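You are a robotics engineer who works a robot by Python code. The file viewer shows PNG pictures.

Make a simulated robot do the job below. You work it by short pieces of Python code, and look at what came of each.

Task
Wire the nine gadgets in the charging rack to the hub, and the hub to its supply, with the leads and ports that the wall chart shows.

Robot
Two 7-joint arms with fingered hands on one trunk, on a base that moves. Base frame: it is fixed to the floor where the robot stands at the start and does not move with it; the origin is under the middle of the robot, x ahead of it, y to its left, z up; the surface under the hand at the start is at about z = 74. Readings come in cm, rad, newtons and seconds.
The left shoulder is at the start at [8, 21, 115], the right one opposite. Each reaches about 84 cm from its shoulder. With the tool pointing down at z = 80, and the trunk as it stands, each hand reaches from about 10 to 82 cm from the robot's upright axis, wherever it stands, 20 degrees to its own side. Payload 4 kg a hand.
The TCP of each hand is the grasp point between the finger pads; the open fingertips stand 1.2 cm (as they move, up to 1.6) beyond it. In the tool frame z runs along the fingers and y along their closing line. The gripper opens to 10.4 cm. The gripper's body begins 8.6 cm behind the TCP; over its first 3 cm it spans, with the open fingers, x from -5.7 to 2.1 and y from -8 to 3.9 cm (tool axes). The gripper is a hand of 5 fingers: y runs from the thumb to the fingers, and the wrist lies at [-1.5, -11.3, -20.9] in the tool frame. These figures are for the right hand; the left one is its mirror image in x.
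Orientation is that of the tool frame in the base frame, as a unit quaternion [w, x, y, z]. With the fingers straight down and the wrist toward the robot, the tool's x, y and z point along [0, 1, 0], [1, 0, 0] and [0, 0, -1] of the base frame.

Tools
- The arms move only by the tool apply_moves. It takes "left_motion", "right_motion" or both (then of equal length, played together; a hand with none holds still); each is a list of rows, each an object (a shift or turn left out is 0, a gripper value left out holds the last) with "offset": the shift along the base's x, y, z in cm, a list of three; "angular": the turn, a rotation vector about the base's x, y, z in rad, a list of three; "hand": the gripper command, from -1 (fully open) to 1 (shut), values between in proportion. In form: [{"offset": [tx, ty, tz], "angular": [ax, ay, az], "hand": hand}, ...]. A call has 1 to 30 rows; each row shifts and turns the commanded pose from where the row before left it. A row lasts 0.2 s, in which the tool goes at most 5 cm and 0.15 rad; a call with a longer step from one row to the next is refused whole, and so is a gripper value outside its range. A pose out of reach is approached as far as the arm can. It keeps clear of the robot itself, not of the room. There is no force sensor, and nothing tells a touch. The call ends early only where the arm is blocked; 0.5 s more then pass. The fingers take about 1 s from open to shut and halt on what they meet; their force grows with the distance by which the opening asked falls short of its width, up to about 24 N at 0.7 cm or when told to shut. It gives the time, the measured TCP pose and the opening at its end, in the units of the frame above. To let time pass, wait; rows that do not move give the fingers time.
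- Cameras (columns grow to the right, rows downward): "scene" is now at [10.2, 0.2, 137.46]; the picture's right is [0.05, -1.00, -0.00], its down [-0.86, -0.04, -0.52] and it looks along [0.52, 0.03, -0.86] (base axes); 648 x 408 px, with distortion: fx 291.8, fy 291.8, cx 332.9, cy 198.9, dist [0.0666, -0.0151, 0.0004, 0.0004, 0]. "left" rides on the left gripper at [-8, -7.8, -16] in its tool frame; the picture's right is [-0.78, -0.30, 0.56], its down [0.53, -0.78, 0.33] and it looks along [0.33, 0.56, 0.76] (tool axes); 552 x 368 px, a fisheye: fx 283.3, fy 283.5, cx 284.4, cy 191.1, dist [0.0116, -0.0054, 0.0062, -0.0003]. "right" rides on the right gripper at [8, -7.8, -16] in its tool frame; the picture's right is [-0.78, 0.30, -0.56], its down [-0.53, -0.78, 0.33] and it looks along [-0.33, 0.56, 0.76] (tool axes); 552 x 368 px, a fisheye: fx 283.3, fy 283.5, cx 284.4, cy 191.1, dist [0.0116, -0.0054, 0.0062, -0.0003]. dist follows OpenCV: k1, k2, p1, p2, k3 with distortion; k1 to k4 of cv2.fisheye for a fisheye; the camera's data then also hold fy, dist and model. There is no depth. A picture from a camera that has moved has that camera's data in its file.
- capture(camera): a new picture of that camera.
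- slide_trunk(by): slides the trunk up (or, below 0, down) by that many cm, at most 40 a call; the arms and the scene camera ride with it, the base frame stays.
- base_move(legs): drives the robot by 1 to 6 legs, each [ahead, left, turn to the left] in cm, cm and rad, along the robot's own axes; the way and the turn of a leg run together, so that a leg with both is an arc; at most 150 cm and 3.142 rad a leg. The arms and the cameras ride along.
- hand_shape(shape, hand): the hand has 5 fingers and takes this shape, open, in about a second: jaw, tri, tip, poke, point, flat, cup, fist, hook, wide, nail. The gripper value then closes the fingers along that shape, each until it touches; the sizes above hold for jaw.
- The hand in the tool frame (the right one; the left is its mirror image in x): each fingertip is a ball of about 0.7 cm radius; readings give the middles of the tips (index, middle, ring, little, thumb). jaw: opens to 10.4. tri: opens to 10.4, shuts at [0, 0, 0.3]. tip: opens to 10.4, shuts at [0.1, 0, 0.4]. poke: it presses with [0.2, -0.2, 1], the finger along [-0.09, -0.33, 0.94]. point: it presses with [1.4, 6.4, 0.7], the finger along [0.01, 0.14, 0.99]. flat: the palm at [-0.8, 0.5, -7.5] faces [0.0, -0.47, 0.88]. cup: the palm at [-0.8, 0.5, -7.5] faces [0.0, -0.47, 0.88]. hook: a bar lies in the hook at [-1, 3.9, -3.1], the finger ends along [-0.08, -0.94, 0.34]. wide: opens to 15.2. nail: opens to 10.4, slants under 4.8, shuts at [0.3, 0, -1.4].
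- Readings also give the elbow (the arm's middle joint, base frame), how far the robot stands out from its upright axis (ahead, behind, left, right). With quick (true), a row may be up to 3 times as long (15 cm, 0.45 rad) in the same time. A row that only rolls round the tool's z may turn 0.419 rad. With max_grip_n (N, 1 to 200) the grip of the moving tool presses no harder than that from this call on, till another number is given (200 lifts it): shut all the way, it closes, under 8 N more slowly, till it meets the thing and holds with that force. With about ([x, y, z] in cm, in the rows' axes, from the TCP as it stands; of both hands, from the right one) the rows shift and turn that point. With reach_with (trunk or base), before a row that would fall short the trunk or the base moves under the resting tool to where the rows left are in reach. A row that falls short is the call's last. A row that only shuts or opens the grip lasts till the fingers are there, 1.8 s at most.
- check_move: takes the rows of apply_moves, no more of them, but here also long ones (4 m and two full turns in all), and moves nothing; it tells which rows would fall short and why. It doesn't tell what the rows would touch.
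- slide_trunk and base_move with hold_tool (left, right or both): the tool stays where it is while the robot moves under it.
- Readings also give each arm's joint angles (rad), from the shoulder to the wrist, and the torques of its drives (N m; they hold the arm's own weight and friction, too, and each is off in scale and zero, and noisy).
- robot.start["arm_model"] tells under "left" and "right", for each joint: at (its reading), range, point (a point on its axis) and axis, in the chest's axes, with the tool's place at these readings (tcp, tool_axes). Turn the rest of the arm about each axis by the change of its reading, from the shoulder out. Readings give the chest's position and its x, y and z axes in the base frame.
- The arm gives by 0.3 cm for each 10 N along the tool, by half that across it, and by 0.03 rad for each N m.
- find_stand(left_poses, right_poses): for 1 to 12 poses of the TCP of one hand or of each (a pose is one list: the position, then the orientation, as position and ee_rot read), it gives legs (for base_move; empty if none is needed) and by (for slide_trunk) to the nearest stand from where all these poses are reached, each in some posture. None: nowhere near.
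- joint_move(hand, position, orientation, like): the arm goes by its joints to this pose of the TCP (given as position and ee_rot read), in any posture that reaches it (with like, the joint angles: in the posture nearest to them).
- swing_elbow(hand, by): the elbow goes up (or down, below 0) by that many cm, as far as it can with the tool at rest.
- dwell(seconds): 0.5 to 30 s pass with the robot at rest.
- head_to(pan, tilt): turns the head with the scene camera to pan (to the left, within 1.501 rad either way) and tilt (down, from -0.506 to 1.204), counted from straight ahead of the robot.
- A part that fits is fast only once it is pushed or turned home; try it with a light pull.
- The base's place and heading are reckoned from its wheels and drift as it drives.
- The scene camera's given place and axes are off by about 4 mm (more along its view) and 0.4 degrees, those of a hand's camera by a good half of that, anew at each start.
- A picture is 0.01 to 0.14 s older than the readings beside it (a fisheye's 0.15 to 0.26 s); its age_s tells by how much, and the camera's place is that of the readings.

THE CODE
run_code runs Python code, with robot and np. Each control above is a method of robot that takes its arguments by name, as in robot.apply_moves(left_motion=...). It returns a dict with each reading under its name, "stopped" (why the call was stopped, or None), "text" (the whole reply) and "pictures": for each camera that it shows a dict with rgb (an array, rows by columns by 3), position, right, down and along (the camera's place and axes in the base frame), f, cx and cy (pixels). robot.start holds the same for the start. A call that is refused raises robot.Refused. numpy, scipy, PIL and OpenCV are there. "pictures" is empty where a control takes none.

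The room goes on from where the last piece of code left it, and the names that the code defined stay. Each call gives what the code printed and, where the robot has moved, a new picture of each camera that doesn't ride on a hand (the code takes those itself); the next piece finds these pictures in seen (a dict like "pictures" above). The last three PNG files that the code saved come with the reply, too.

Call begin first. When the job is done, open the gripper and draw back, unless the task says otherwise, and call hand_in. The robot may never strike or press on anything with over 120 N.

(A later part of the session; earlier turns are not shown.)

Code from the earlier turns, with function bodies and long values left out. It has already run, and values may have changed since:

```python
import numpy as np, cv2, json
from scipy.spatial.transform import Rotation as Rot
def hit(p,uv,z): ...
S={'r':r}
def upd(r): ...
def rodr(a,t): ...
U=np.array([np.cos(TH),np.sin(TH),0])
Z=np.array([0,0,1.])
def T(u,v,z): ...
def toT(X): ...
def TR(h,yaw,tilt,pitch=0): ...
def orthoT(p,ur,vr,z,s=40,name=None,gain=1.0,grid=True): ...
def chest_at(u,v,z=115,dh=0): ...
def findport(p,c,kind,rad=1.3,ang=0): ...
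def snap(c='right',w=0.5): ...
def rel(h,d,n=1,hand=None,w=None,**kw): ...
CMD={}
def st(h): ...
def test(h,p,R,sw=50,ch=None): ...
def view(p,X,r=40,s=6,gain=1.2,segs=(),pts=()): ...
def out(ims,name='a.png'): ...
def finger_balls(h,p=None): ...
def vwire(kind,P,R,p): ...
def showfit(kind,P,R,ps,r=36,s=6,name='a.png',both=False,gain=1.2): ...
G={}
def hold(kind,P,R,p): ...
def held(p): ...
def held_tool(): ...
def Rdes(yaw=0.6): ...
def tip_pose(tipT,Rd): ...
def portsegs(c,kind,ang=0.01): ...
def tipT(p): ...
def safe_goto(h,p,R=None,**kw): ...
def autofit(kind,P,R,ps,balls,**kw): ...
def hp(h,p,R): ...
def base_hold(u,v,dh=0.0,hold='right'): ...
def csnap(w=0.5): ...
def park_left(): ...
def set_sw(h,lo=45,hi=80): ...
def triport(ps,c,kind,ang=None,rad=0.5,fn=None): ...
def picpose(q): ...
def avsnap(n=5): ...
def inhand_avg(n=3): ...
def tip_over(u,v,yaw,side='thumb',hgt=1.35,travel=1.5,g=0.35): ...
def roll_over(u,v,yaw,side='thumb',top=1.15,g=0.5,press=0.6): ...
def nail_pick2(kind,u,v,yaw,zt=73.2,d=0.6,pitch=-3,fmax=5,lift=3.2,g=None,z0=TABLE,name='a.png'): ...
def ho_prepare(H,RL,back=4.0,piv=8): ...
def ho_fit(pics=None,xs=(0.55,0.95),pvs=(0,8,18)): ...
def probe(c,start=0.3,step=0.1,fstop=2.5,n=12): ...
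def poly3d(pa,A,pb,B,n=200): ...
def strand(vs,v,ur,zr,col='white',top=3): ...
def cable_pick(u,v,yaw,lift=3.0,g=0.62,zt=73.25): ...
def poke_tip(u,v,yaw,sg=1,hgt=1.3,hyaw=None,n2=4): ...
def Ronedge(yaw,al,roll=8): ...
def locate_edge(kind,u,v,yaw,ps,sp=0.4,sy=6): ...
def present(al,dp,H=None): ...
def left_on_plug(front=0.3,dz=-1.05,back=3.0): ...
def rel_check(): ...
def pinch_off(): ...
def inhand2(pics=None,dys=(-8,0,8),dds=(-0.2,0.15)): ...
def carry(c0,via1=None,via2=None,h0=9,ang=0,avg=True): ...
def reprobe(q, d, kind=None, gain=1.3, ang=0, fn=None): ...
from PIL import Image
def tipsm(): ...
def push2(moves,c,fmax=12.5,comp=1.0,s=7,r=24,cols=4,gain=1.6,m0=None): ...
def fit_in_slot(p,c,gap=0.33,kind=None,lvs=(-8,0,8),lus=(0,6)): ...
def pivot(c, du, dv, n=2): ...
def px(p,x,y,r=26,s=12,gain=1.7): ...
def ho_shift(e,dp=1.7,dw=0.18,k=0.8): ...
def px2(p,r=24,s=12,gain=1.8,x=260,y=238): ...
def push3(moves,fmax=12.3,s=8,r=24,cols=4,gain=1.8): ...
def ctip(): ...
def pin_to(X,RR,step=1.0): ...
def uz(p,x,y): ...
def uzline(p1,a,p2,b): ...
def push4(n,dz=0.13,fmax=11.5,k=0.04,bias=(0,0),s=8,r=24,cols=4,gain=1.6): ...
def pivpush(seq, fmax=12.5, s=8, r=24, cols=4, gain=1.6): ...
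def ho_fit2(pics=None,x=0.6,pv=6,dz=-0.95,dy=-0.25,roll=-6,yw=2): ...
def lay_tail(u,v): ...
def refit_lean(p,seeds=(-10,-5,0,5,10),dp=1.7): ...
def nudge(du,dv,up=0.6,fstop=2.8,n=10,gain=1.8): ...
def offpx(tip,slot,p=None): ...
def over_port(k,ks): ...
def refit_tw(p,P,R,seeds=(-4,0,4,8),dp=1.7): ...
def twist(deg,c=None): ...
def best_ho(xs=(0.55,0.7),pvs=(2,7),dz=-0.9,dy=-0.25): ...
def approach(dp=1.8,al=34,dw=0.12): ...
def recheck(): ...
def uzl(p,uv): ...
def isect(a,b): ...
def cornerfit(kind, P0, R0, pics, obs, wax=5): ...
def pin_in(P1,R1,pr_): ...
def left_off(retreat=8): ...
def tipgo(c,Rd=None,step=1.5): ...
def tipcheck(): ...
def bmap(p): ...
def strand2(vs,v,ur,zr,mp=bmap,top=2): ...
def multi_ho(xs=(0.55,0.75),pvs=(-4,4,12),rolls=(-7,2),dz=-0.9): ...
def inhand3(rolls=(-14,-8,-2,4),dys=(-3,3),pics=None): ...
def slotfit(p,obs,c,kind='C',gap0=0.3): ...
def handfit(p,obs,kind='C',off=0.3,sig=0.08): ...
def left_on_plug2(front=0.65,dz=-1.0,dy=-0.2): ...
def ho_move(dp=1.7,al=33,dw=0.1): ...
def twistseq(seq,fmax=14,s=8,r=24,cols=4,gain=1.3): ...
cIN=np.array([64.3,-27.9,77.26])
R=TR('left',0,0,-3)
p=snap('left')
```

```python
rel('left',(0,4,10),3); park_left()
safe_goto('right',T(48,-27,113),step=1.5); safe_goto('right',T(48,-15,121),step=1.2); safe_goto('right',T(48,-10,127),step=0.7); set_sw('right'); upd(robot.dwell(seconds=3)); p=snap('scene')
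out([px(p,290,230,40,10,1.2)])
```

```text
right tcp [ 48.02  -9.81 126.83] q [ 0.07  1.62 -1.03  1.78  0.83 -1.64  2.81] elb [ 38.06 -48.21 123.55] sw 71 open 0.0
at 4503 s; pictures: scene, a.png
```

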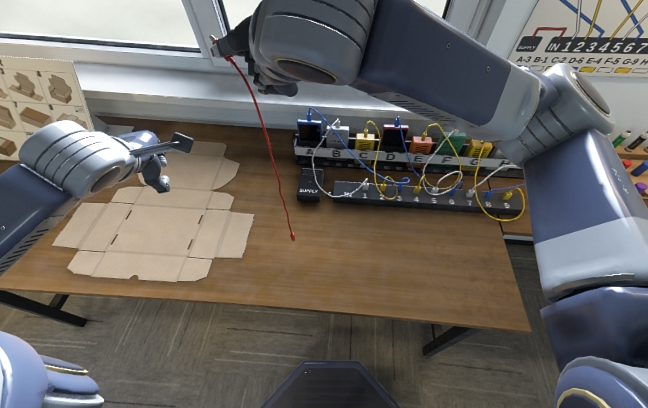

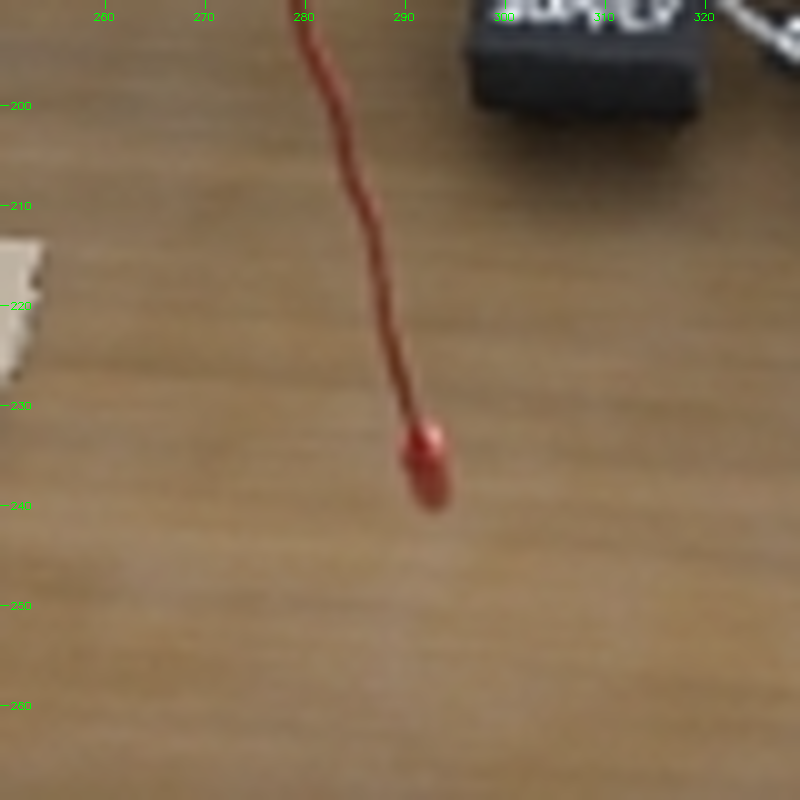

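```python
base_hold(0,-2); set_sw('right'); safe_goto('right',T(50,5,126.5),step=0.8); upd(robot.dwell(seconds=4)); ims=[]
for x in [(50,-1,123),(50,-7,120),(49.5,-13,116),(49,-22,107)]:
    safe_goto('right',T(*x),step=0.7); p=snap('scene',0); ims.append(view(p,T(48,-6,75),40,5,1.2))
set_sw('right'); out(ims)
```

```text
base (array([ 0.06, -0.94]), np.float64(0.002137672084470632))
right tcp [ 48.01  -9.67 126.94] q [ 0.74  1.37 -0.71  2.07  1.17 -1.64  2.35] elb [ 28.77 -42.7  116.3 ] sw 49 open 0.01
right tcp [ 48.92 -21.94 106.94] q [ 1.52  0.97 -1.42  2.06  1.19 -0.99  1.7 ] elb [  7.13 -46.64 106.54] sw 56 open 0.05
at 4531 s; pictures: scene, a.png
```

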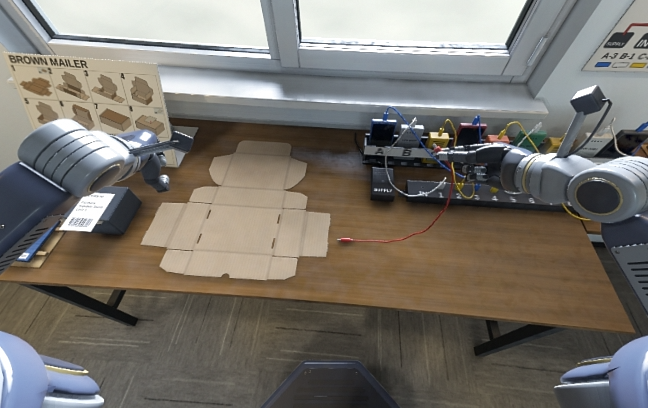

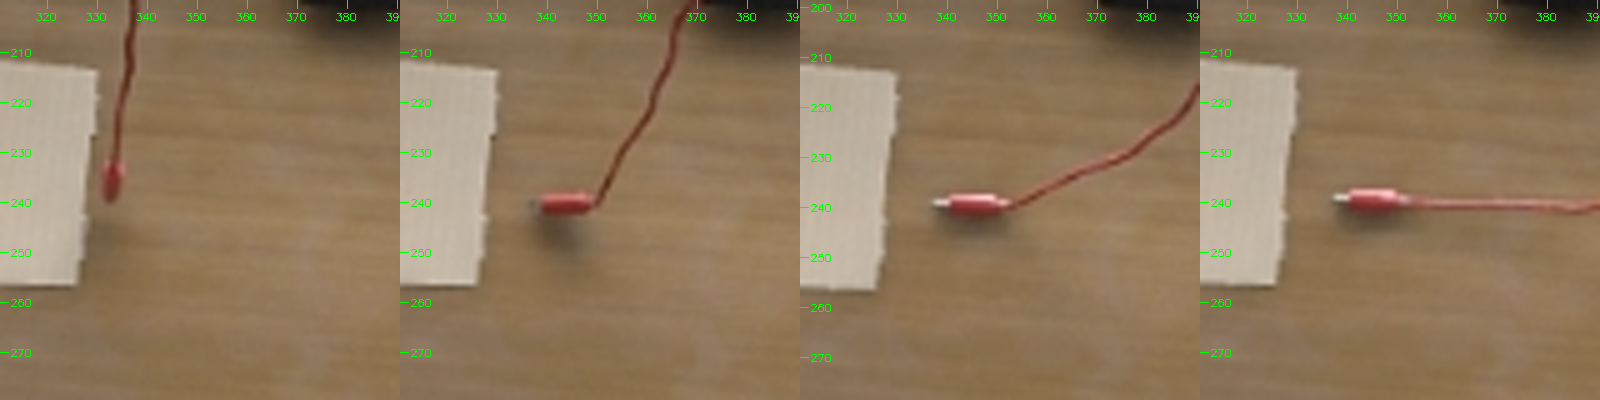

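```python
safe_goto('right',T(49,-33,104),step=0.9); p=snap('scene'); orthoT(p,(32,68),(-40,6),74.6,20,'a.png',gain=1.3)
pr0,pl0=S['pics']; (pR,RR0),(pL,RL0)=pr0['tool'],pl0['tool']; print(toT(pR),toT(pL))
REL=(RR0.T@(pL-pR),RR0.T@RL0)
for yw in (0,-10,-20):
  for X in [(48,-10,96),(48,-15,96),(45,-12,100),(48,-20,98)]:
    R=rodr(Z,np.radians(yw))@RR0; P=T(*X); ch=chest_at(0,-1,123,0); a=test('right',P,R,50,ch); b=test('left',P+R@REL[0],R@REL[1],50,ch)
    print(yw,X,a[0] and round(float(a[2]),2),b[0] and round(float(b[2]),2))
```

```text
[ 49.62 -20.86  89.13] [ 52.95 -12.34  86.42]
0 (48, -10, 96) 0.6 0.72
0 (48, -15, 96) 0.56 0.8
0 (45, -12, 100) 0.49 0.58
0 (48, -20, 98) 0.47 0.87
-10 (48, -10, 96) 0.63 0.79
-10 (48, -15, 96) 0.6 0.86
-10 (45, -12, 100) 0.52 0.64
-10 (48, -20, 98) 0.53 0.91
-20 (48, -10, 96) 0.64 0.9
-20 (48, -15, 96) 0.63 0.95
-20 (45, -12, 100) 0.5 0.73
-20 (48, -20, 98) 0.57 1.0
at 4535 s; pictures: scene, a.png
```

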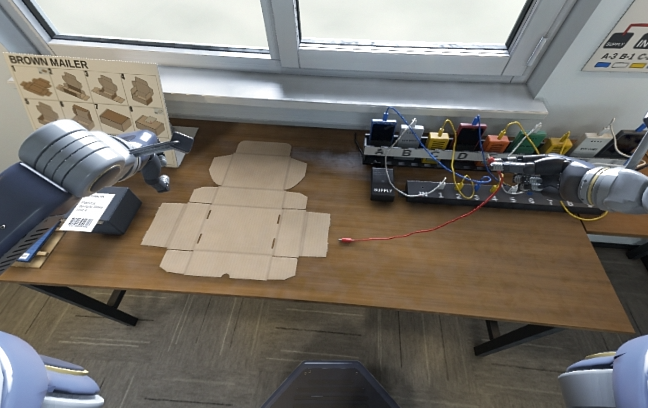

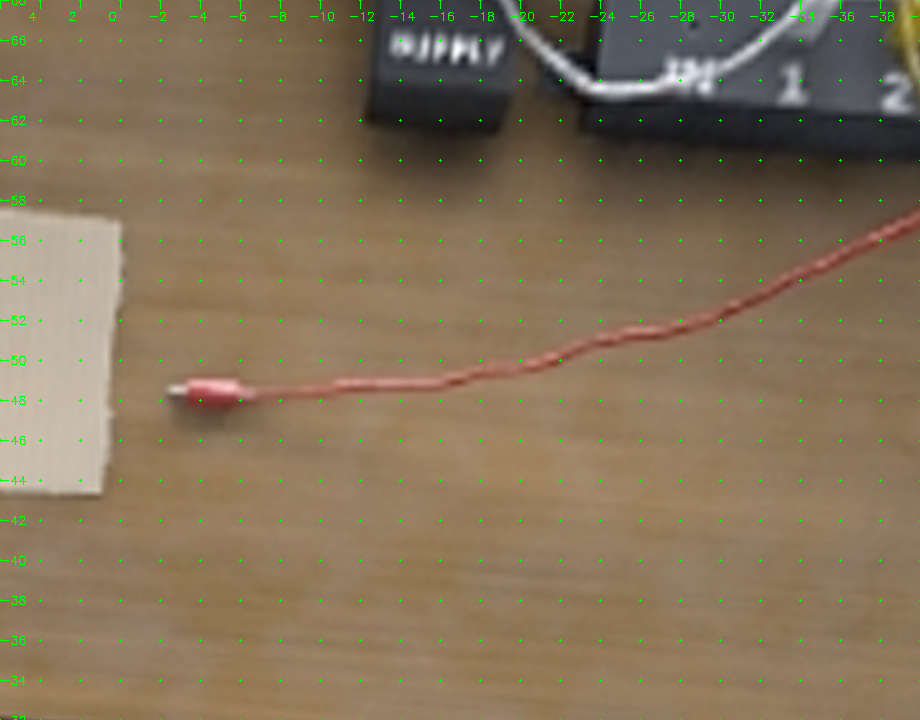

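```python
safe_goto('right',T(49,-38.5,104),step=0.5); p=snap('scene'); orthoT(p,(40,58),(-24,4),74.6,20,'b.png',gain=1.3)
R=rodr(Z,np.radians(-15))@RR0; P=T(48,-22,98); safe_goto('right',P,R,step=1.2,astep=0.06); set_sw('right')
RLv=R@REL[1]; PLv=P+R@REL[0]; safe_goto('left',PLv+8*RLv[:,0]+Z*3,RLv); set_sw('left',45,70); safe_goto('left',PLv,RLv,step=2)
inhand2()
```

```text
right tcp [ 47.98 -22.26  97.94] q [ 1.32  1.13 -1.51  1.8   1.39 -1.22  1.85] elb [ 12.66 -49.04 110.86] sw 68 open 0.05
left tcp [57.75 -7.85 96.73] q [ 0.51  0.89 -1.52  1.57  0.05 -0.52  1.07] elb [ 27.43  33.08 104.8 ] sw 59 open 2.57
open 0.05 score 28.2 ax -0.16 pinch [ 0.29 -0.    0.17] rot vs natural [ 0.   -0.39  0.88]
PIN in plug frame [-1.63 -0.2   0.03]
at 4549 s; pictures: scene, b.png, a.png
```

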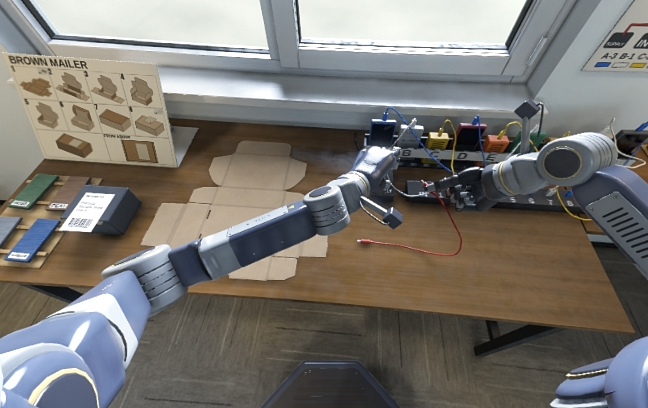

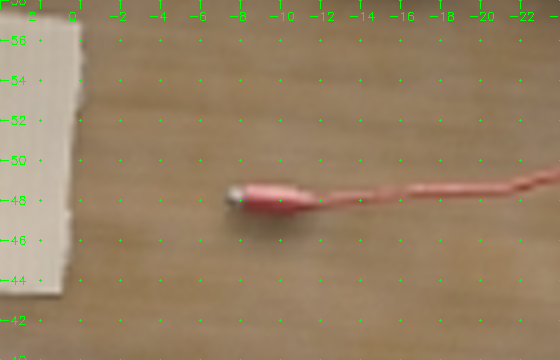

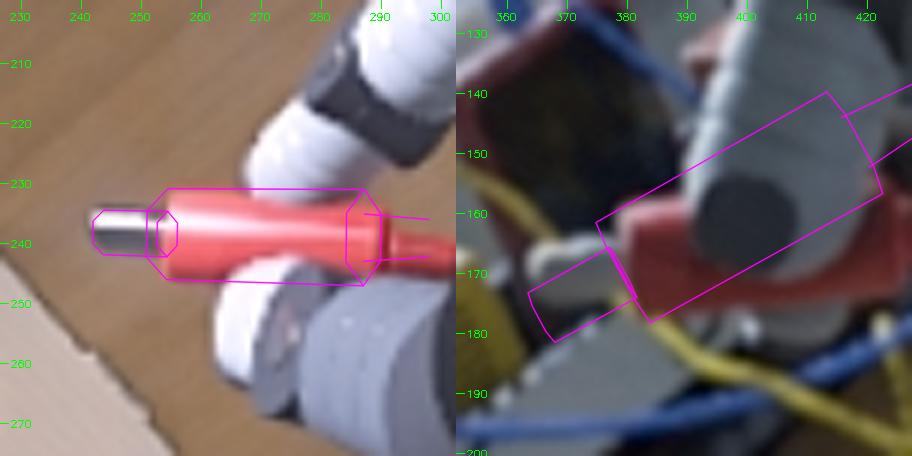

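```python
S['al']=54; inhand2(pics=S['pics'],dys=(-6,0,6))
```

```text
open 0.05 score 33.7 ax -0.22 pinch [-0.06  0.11  0.5 ] rot vs natural [-0.03  4.57 -0.61]
PIN in plug frame [-1.61  0.25 -0.03]
at 4549 s; pictures: a.png
```

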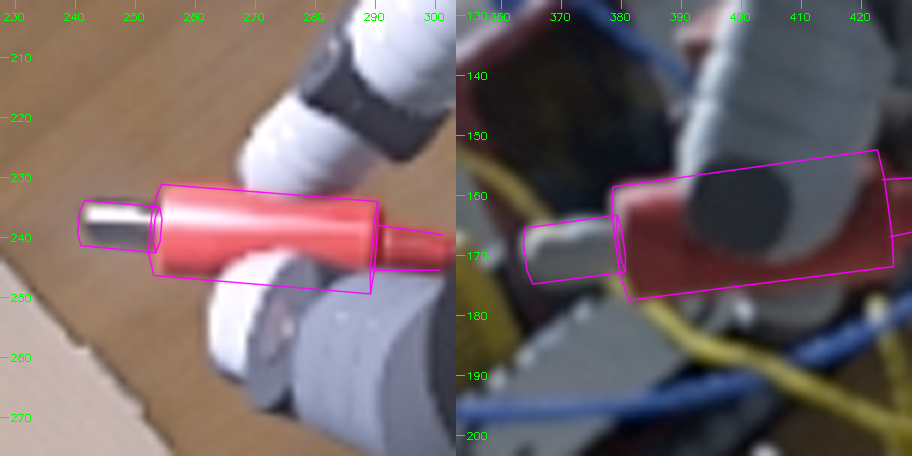

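```python
left_on_plug2(front=0.5,dz=-1.1,dy=-0.25); e=rel_check()
```

```text
score 23.4 in left tool [-0.96 -0.14 -1.01] rot [-2.99  3.5   3.51] ax -0.27
at 4553 s; pictures: scene, a.png
```

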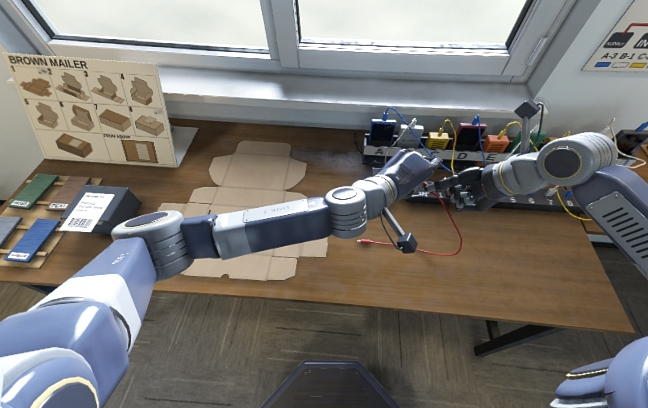

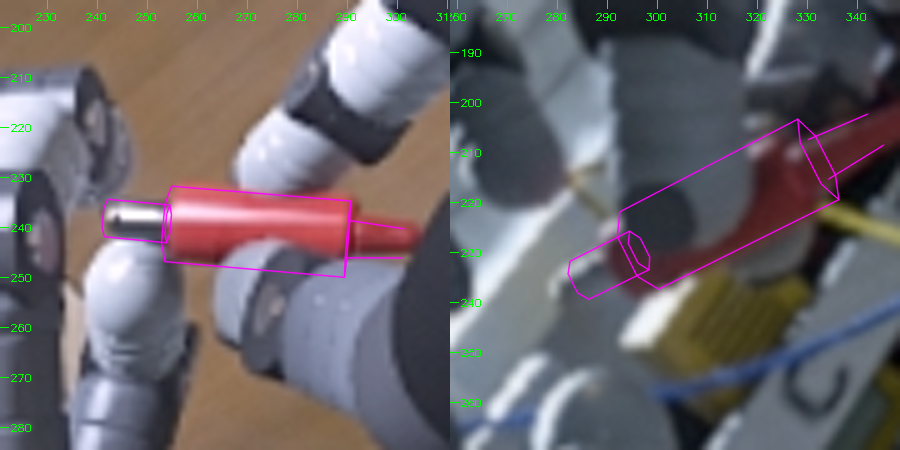

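```python
print(S['r']['left_fingertips'][::4]); RL=CMD['left'][1]; ims=[]; ims2=[]
for d in [(-0.15,-0.5,0),(0,-0.3,0),(0,-0.25,0),(0,-0.25,0)]:
    rel('left',toT(RL@np.array(d))); b=snap('left'); a=snap('right',0); ims.append(px(b,305,222,36,5,1.6)); ims2.append(px(a,265,238,36,5,1.1))
out([ims,ims2])
```

```text
[[-0.17, 2.02, -1.29], [-0.21, -1.99, -1.48]]
at 4557 s; pictures: scene, a.png
```

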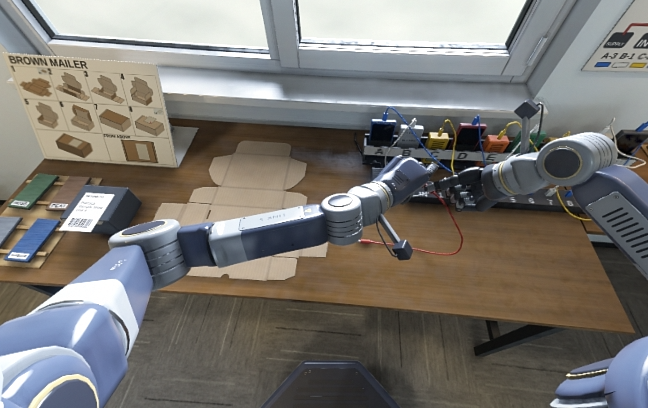

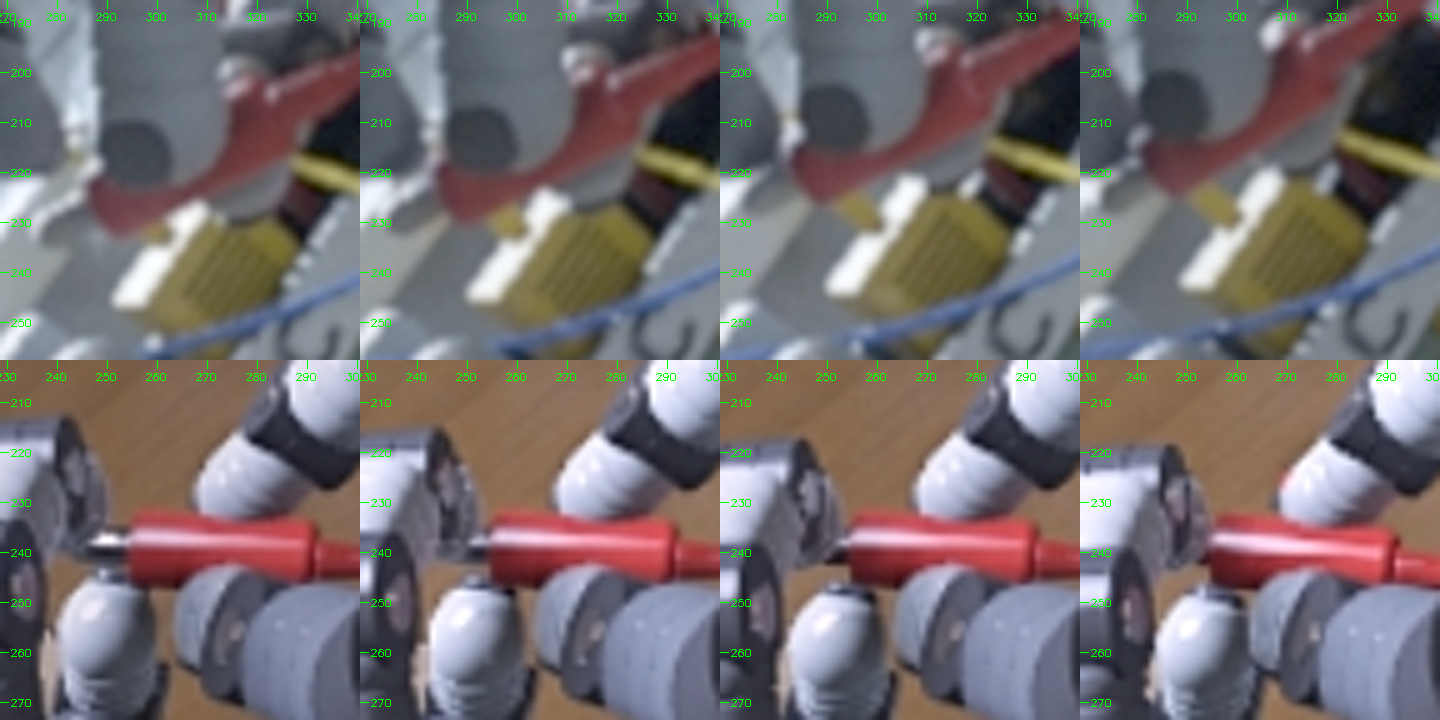

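```python
ims=[]; ims2=[]
for d in [(0,-0.2,0),(0,-0.2,0),(0,-0.2,0)]:
    rel('left',toT(RL@np.array(d))); b=snap('left'); a=snap('right',0); ims.append(px(b,298,215,36,6,1.6)); ims2.append(px(a,265,238,36,6,1.1))
out([ims,ims2]); print(S['r']['right_fingertips'][::4])
```

```text
[[0.03, 0.89, 0.49], [-0.28, -1.15, 0.32]]
at 4560 s; pictures: scene, a.png
```

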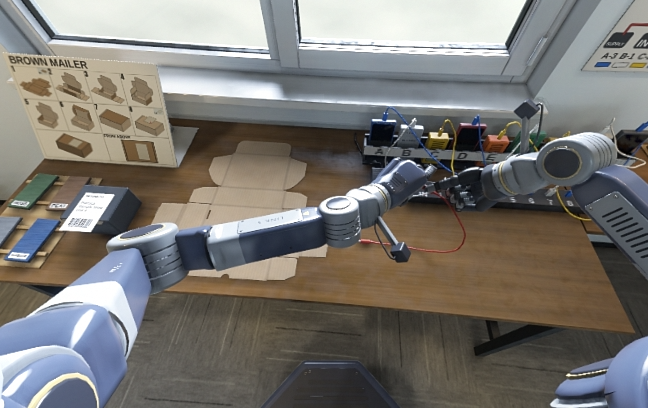

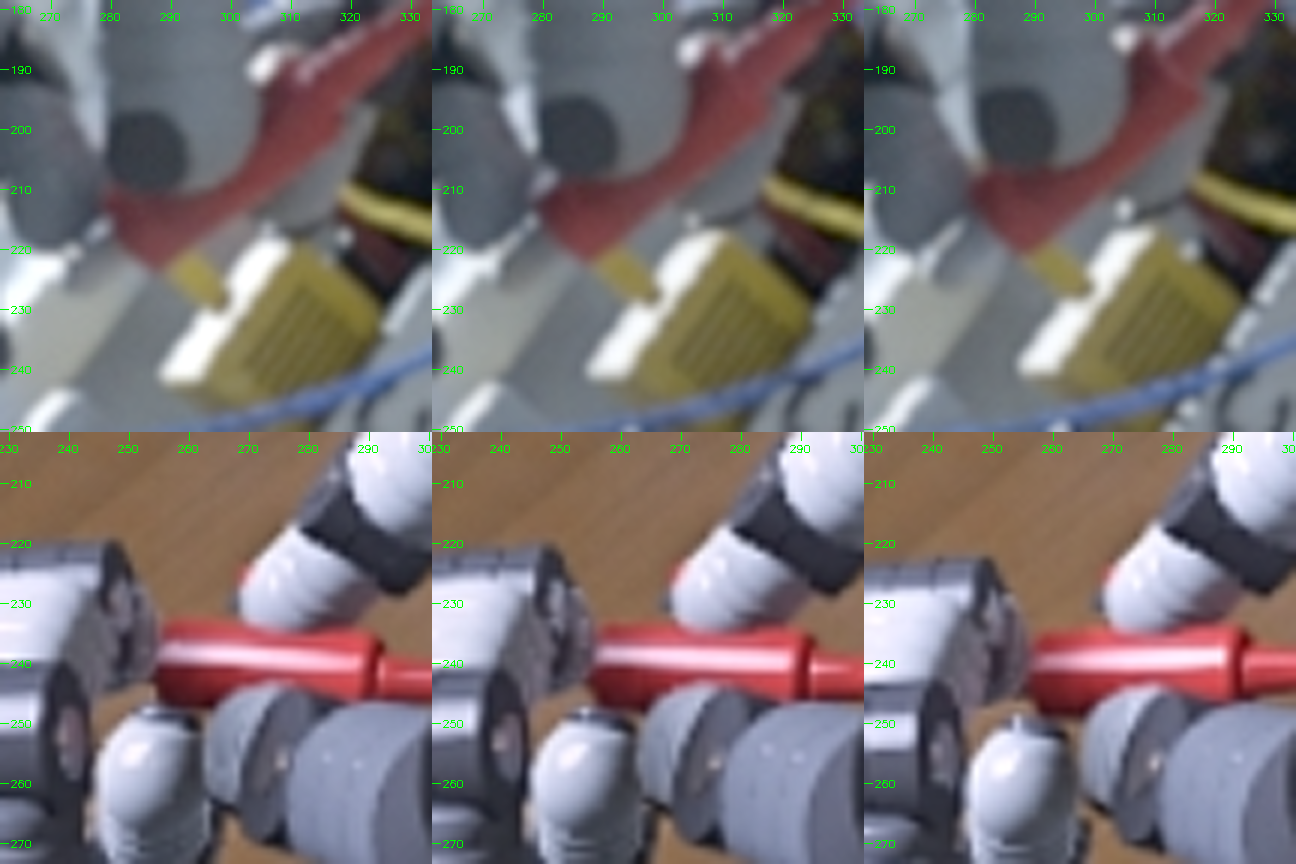

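```python
rel('left',toT(RL@np.array((0,-0.15,0)))); upd(robot.dwell(seconds=0.5)); rel('left',toT(RL@np.array((0.3,0.6,0)))); rel('left',toT(RL@np.array((2.5,0.6,0))),3)
safe_goto('left',PLv,RLv,step=1.5,astep=0.06); S['al']=33; inhand2(dys=(-6,0,6))
```

```text
open 0.04 score 30.2 ax -0.19 pinch [-0.23  0.14  0.45] rot vs natural [0.32 4.15 6.38]
PIN in plug frame [-1.53  0.38 -0.03]
at 4566 s; pictures: scene, a.png
```

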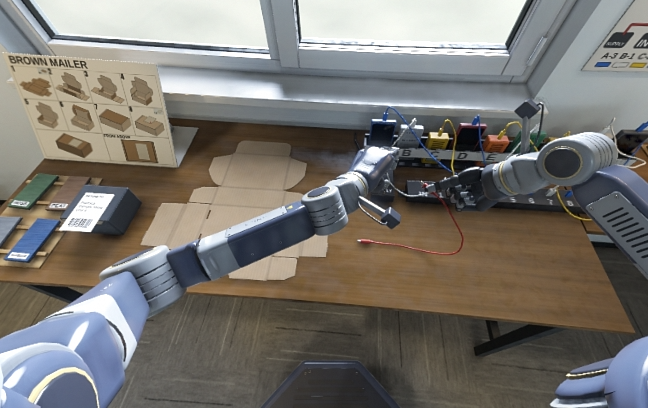

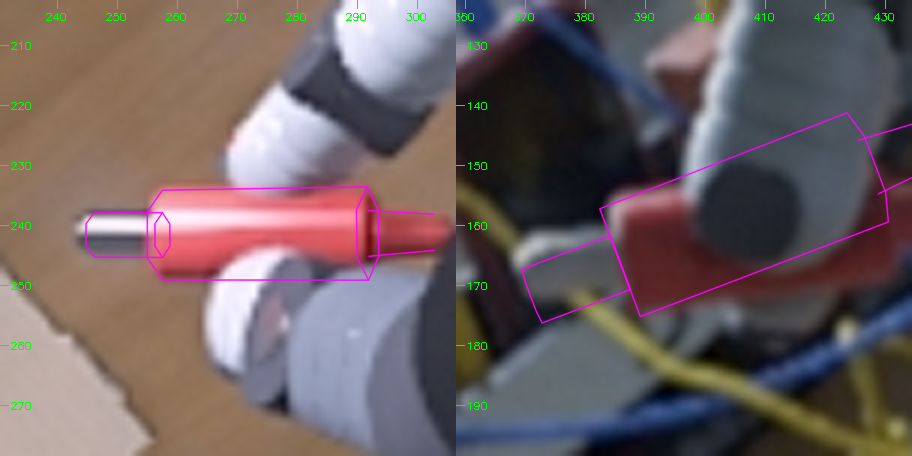

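```python
S['al']=52; S['dp']=1.6; inhand2(pics=S['pics'],dys=(-6,0,6)); inhand_avg(); pinch_off(); Pt,Rt=held_tool(); print('al',np.degrees(np.arctan2(Rt[0,0],Rt[2,0])))
```

```text
open 0.04 score 30.2 ax -0.25 pinch [-0.24  0.15  0.75] rot vs natural [-0.06  7.67 -1.22]
PIN in plug frame [-1.49  0.57 -0.05]
depths [20.8  20.66 20.55 20.56]
PIN in plug frame [-1.48  0.16  0.02]
al 50.43925921729799
at 4571 s; pictures: scene, a.png
```

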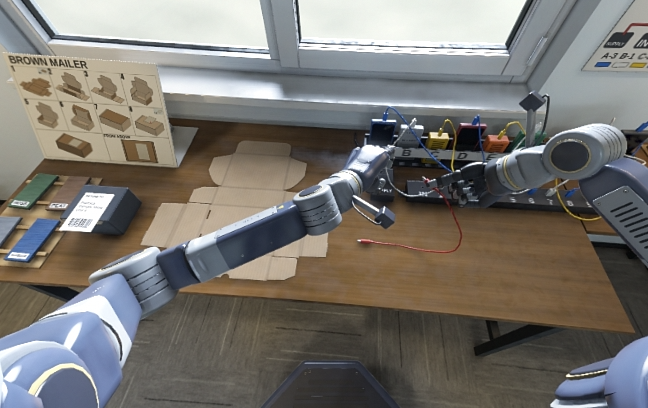

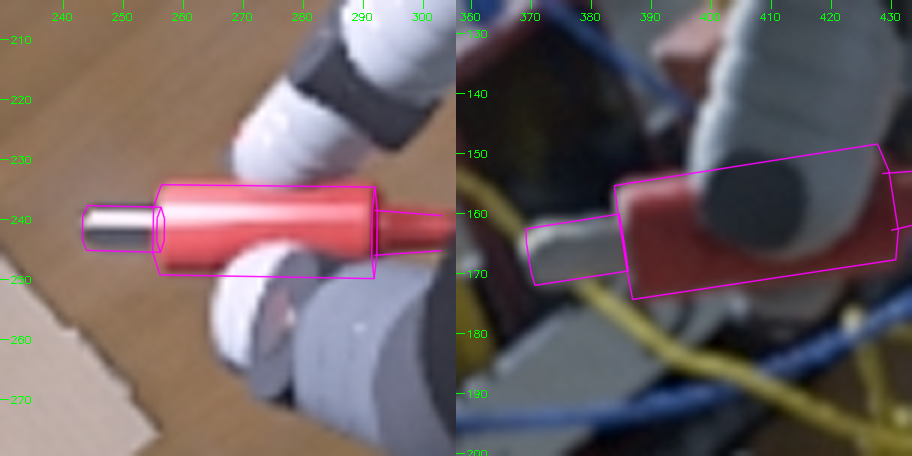

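```python
rel('left',(-2,8,4),3); park_left(); G0=dict(G)
def alnow():
    Pt,Rt=held_tool(); return np.degrees(np.arctan2(Rt[0,0],Rt[2,0]))
def swivfit(p,rng_=(-25,12),show=True):
    P,R=held(p); best=None
    for a in np.arange(rng_[0],rng_[1],6):
        R1=R@rodr(np.array([0,0,1.]),np.radians(a)); P1=P-1.48*R[:,0]+1.48*R1[:,0]
        P2,R2=autofit('O',P1,R1,[p],finger_balls('right',p),sp=(0.06,0.02,0.04),sr=(0.1,0.7,3),pivot=(-1.48,0,0),rounds=((1.0,1.0),(0.8,0.4)),N=200,quiet=True)
        sw=np.degrees(Rot.from_matrix(R.T@R2).as_rotvec()); print(a,round(S['score'],1),sw.round(1))
        if best is None or S['score']>best[0]: best=(S['score'],P2,R2)
    if show: showfit('O',best[1],best[2],[p],r=34,s=10,both=False)
    return best[1:]
Rd=rodr(U,np.radians(8))@Rdes(15)
tp,tR=tip_pose(np.array([54,-28,87.]),Rd); print(toT(Rd[:,0])); hp('right',tp,tR); hp('right',*tip_pose(cIN,Rd))
for bu,bv in [(0,-1),(0,5),(3,2)]:
    ch=chest_at(bu,bv,123,0); print(bu,bv,[(lambda r:r[0] and round(float(r[2]),2))(test('right',*tip_pose(np.array(x),Rd),50,ch)) for x in [(54,-28,87.),cIN]])
```

```text
[ 0.    0.14 -0.99]
right {'lit': [55, -29, 98], 'litk': [53, -26, 101], 'idxk': [55, -21, 96], 'thb': [49, -22, 92], 'wrist': [36, -18, 102], 'cam': [41, -12, 94]}
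right {'lit': [65, -29, 88], 'litk': [64, -26, 91], 'idxk': [66, -21, 86], 'thb': [59, -22, 83], 'wrist': [47, -17, 92], 'cam': [51, -12, 84]}
0 -1 [0.71, 1.04]
0 5 [0.57, 1.07]
3 2 [0.55, 1.02]
at 4575 s; pictures: scene
```

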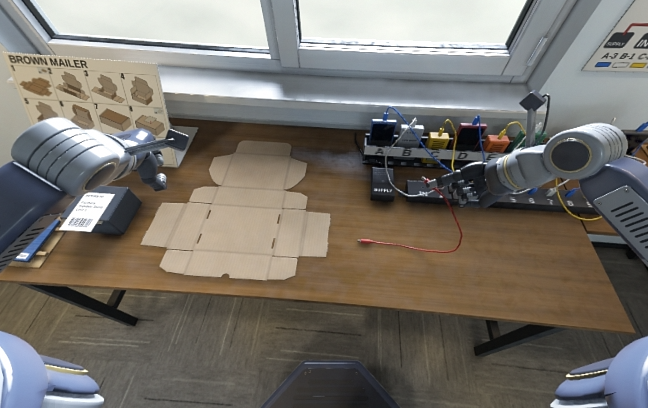

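```python
tp,tR=tip_pose(np.array([52,-27,92.]),Rd); safe_goto('right',tp,tR,step=1.2,astep=0.06); set_sw('right'); tipgo([54,-28,86.],Rd); p=snap('right',1); P,R=swivfit(p); Image.fromarray(p['rgb']).resize((1104,736),Image.LANCZOS).save('b.png')
```

```text
right tcp [ 51.58 -27.05  95.12] q [ 0.96  0.96 -1.89  1.91 -0.28 -1.52  0.84] elb [ 20.74 -43.52 107.93] sw 68 open 0.0
-25 9.6 [ -0.   -0.  -24.7]
-19 10.0 [ -0.1  -0.6 -15.2]
-13 11.5 [ -0.1  -0.5 -10.3]
-7 12.4 [-0.  -0.6 -1.8]
-1 13.7 [-0.  -0.2  1.5]
5 13.5 [-0.   0.1  4.8]
11 14.8 [-0.   0.4  8.7]
at 4589 s; pictures: scene, a.png, b.png
```

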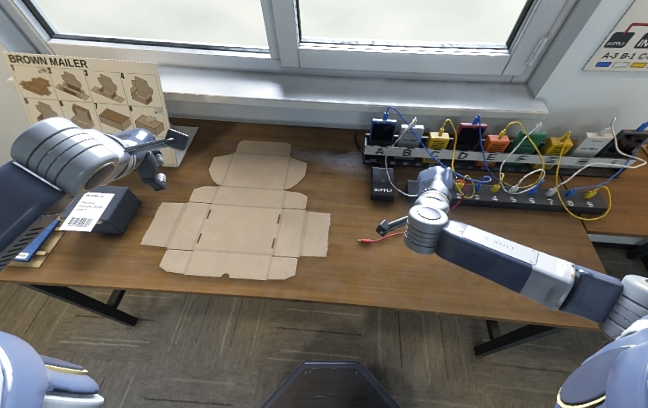

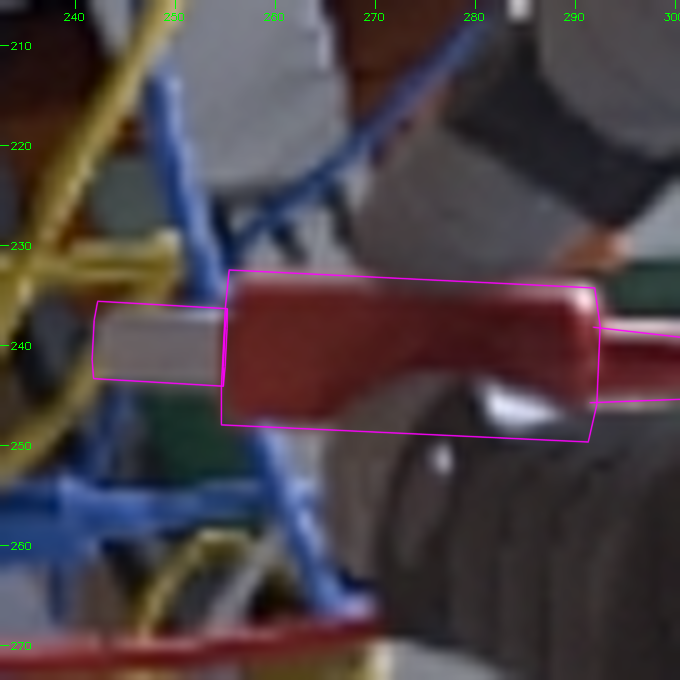

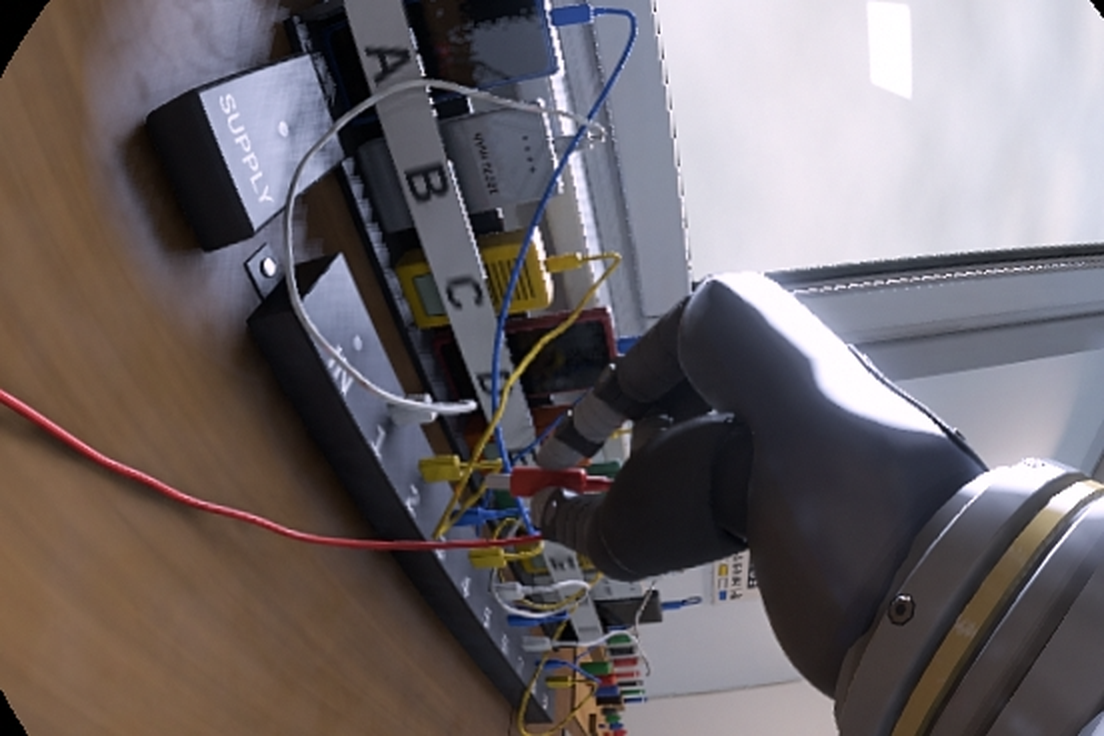

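```python
P,R=swivfit(p,(2,27)); hold('O',P,R,p); print('al',alnow(),'axis',toT(R[:,0]),'tip',tipT(p))
print(toT(hit(p,(178.5,171.5),77.26)[0]), toT(hit(p,(141.5,64.5),77.2)[0]))
```

```text
2 13.7 [ 0.  -0.1  3.1]
8 14.7 [-0.   0.3  7. ]
14 14.8 [-0.1  0.5 10.2]
20 12.9 [-0.1  0.3 16. ]
26 11.7 [-0.1  0.2 22.4]
al 61.01620986276589 axis [-0.05  0.31 -0.95] tip [ 53.89 -27.67  86.1 ]
[ 63.99 -27.96  77.26] [ 66.22 -16.43  77.2 ]
at 4589 s; pictures: a.png
```

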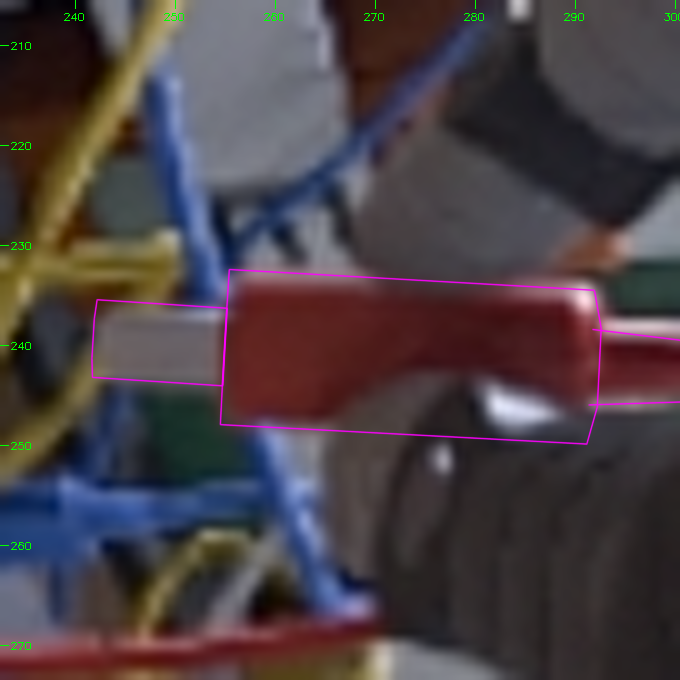

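```python
cIN=np.array([64.0,-27.96,77.26]); ps=[p]; ims=[]
for x in [(58,-27,85),(61,-26,83),(63,-27,81.5),(64,-27.5,80)]:
    rel('right',np.array(x)-ctip(),3); q=snap('right',0.7); ps.append(q); ims.append(view(q,T(*cIN)+Z*0.8,36,5,1.5,segs=[(portsegs(cIN,'O',0),(0,255,0))]))
out([ims]); c=triport(ps,cIN,'O',0,0.4,findport); st('right')
```

```text
tri [ 64.55 -28.47  76.91] d [ 0.55 -0.51 -0.35] res [0.146, 0.032, 0.116, 0.035, 0.064] sc [5, 12, 19, 28, 27]
right tcp [ 63.96 -28.13  82.9 ] q [ 0.63  0.91 -1.76  1.18 -0.33 -1.1   1.05] elb [ 26.34 -37.67 105.27] sw 74 open 0.0
at 4596 s; pictures: scene, a.png
```

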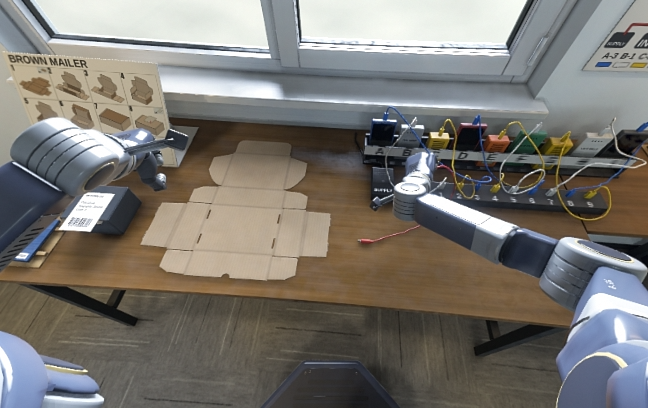

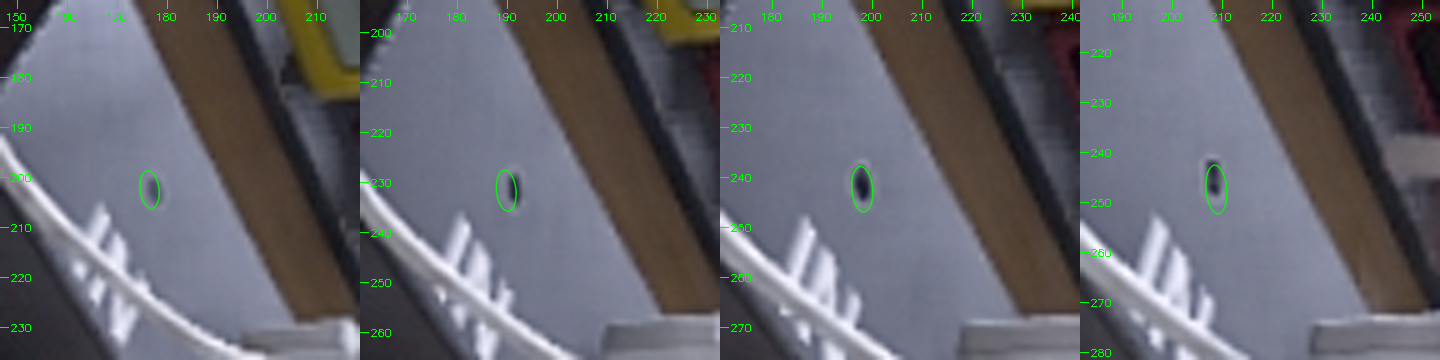

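```python
D=[]
for z in (79.2,78.7,78.3,77.95):
    rel('right',np.array([64.05,-27.9,z])-ctip()); p=csnap(); m=picpose(p); D.append(tipT(m)-tipT(p))
print(np.array(D)); P,R=swivfit(p,(-6,7),show=False); hold('O',P,R,p); print('al',alnow(),toT(R[:,0]),'tip',tipT(p))
q,sc=findport(p,cIN,'O',0.6,0); print('port',q,sc); S['last']=p
out([view(p,T(*q)+Z*0.8,24,14,1.5,segs=[(vwire('O',P,R,p),(255,0,255)),(portsegs(q,'O',0),(0,255,0))]),view(p,T(*q)+Z*0.8,24,14,1.5)])
```

```text
[[ 0.25  0.03  0.05]
 [ 0.04  0.14 -0.04]
 [ 0.09  0.02  0.06]
 [ 0.1  -0.03 -0.1 ]]
-6 8.2 [ 0.   0.5 -9. ]
0 9.5 [-0.  -0.3  2.1]
6 9.8 [ 0.  -0.   5.2]
al 66.4144608388611 [-0.08  0.38 -0.92] tip [ 63.96 -27.74  78.06]
port [ 64.11 -28.2   77.26] 14.70172119140625
at 4600 s; pictures: scene, a.png
```

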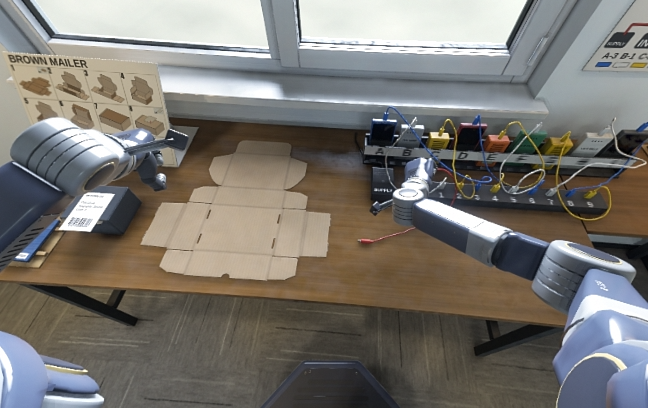

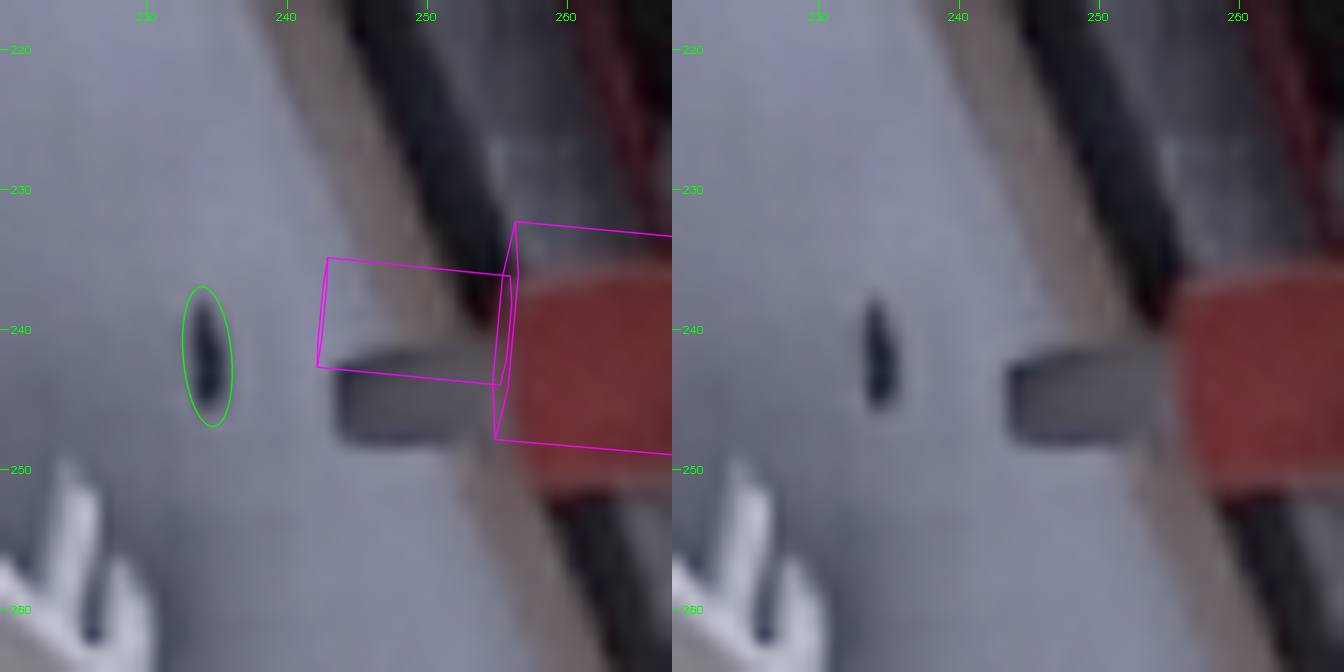

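```python
G.update(P=G0['P'].copy(),R=G0['R'].copy()); P,R=swivfit(p,(-38,0)); print(S['r']['right_fingertips'][::4]); out([px(p,272,240,36,10,1.4)],'b.png')
```

```text
-38 8.1 [  0.    0.1 -39.1]
-32 7.8 [ -0.1  -0.3 -27.5]
-26 9.3 [ -0.   -0.2 -20.1]
-20 10.4 [  0.    0.  -17.5]
-14 10.5 [  0.    0.3 -14.4]
-8 9.3 [  0.    0.4 -10.4]
-2 8.2 [ 0.   0.4 -5.6]
[[0.28, 0.82, 0.5], [-0.47, -1.17, 0.37]]
at 4600 s; pictures: a.png, b.png
```

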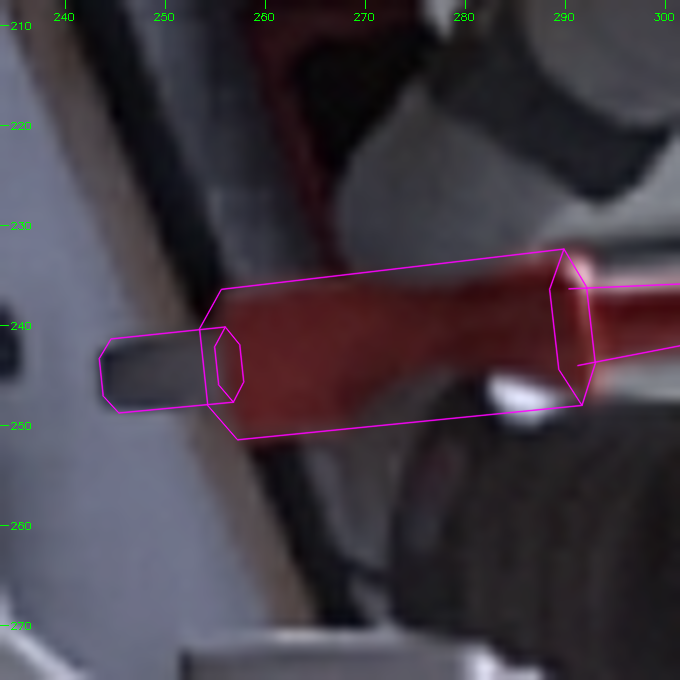

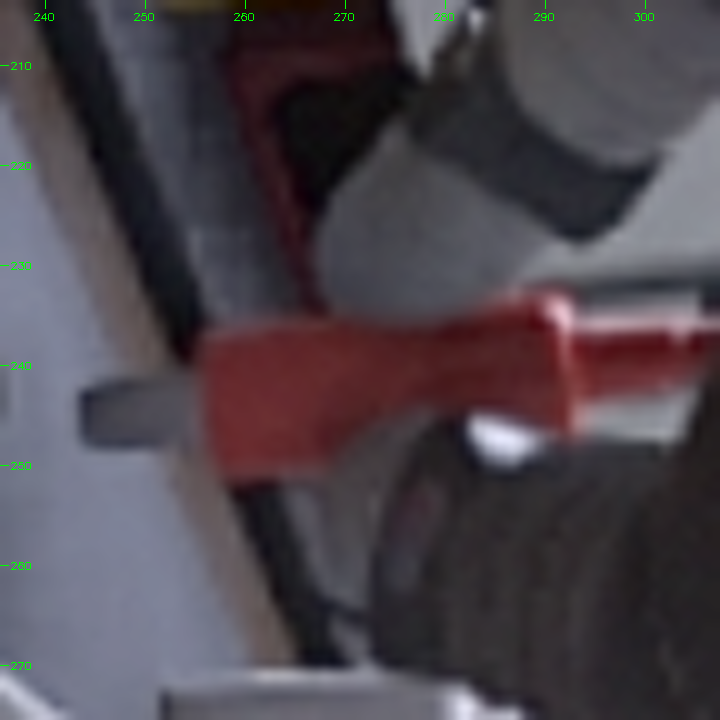

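```python
def swivfit2(p,als=(36,42,48,54,60),tilts=(-9,0,9)):
    P,R=held(p); res=[]; a0=alnow()
    for a in als:
        b=None
        for t in tilts:
            R1=R@rodr(np.array([0,0,1.]),np.radians(a-a0))@rodr(np.array([0,1.,0]),np.radians(t)); P1=P-1.48*R[:,0]+1.48*R1[:,0]
            P2,R2=autofit('O',P1,R1,[p],finger_balls('right',p),sp=(0.08,0.03,0.08),sr=(0.1,3,1.5),pivot=(-1.48,0,0),rounds=((1.2,1.0),(0.8,0.4)),N=250,quiet=True)
            if b is None or S['score']>b[0]: b=(S['score'],P2,R2)
        print(a,round(b[0],1),np.degrees(Rot.from_matrix(R.T@b[2]).as_rotvec()).round(1),toT(b[2][:,0])); res.append(b)
    return res
ps=[csnap(0.5) for i in range(3)]; p=dict(ps[0]); p['rgb']=np.mean([q['rgb'].astype(float) for q in ps],0).astype(np.uint8)
res=swivfit2(p); X=held(p)[0]-0.9*held(p)[1][:,0]
out([[view(p,X,30,8,1.5,segs=[(vwire('O',r[1],r[2],p),(255,0,255))]) for r in (res[0],res[2],res[4])],[view(p,X,30,8,1.5),view(p,X,30,8,2.2),view(p,X,30,8,1.5,segs=[(np.array([[X+Z*2,X-Z*2]]),(0,255,0))])]]); print(S['r']['right_fingertips'][::4])
```

```text
36 10.0 [ -1.   -7.8 -14.1] [ 0.19 -0.06 -0.98]
42 9.8 [-0.5 -7.2 -8.4] [ 0.16  0.03 -0.99]
48 10.2 [-0.1 -5.6 -2.7] [ 0.11  0.12 -0.99]
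54 11.1 [ 0.2 -4.   3.2] [ 0.05  0.21 -0.98]
60 12.1 [-0.   0.1  9.7] [-0.05  0.3  -0.95]
[[0.28, 0.82, 0.5], [-0.43, -1.0, 0.31]]
at 4602 s; pictures: scene, a.png
```

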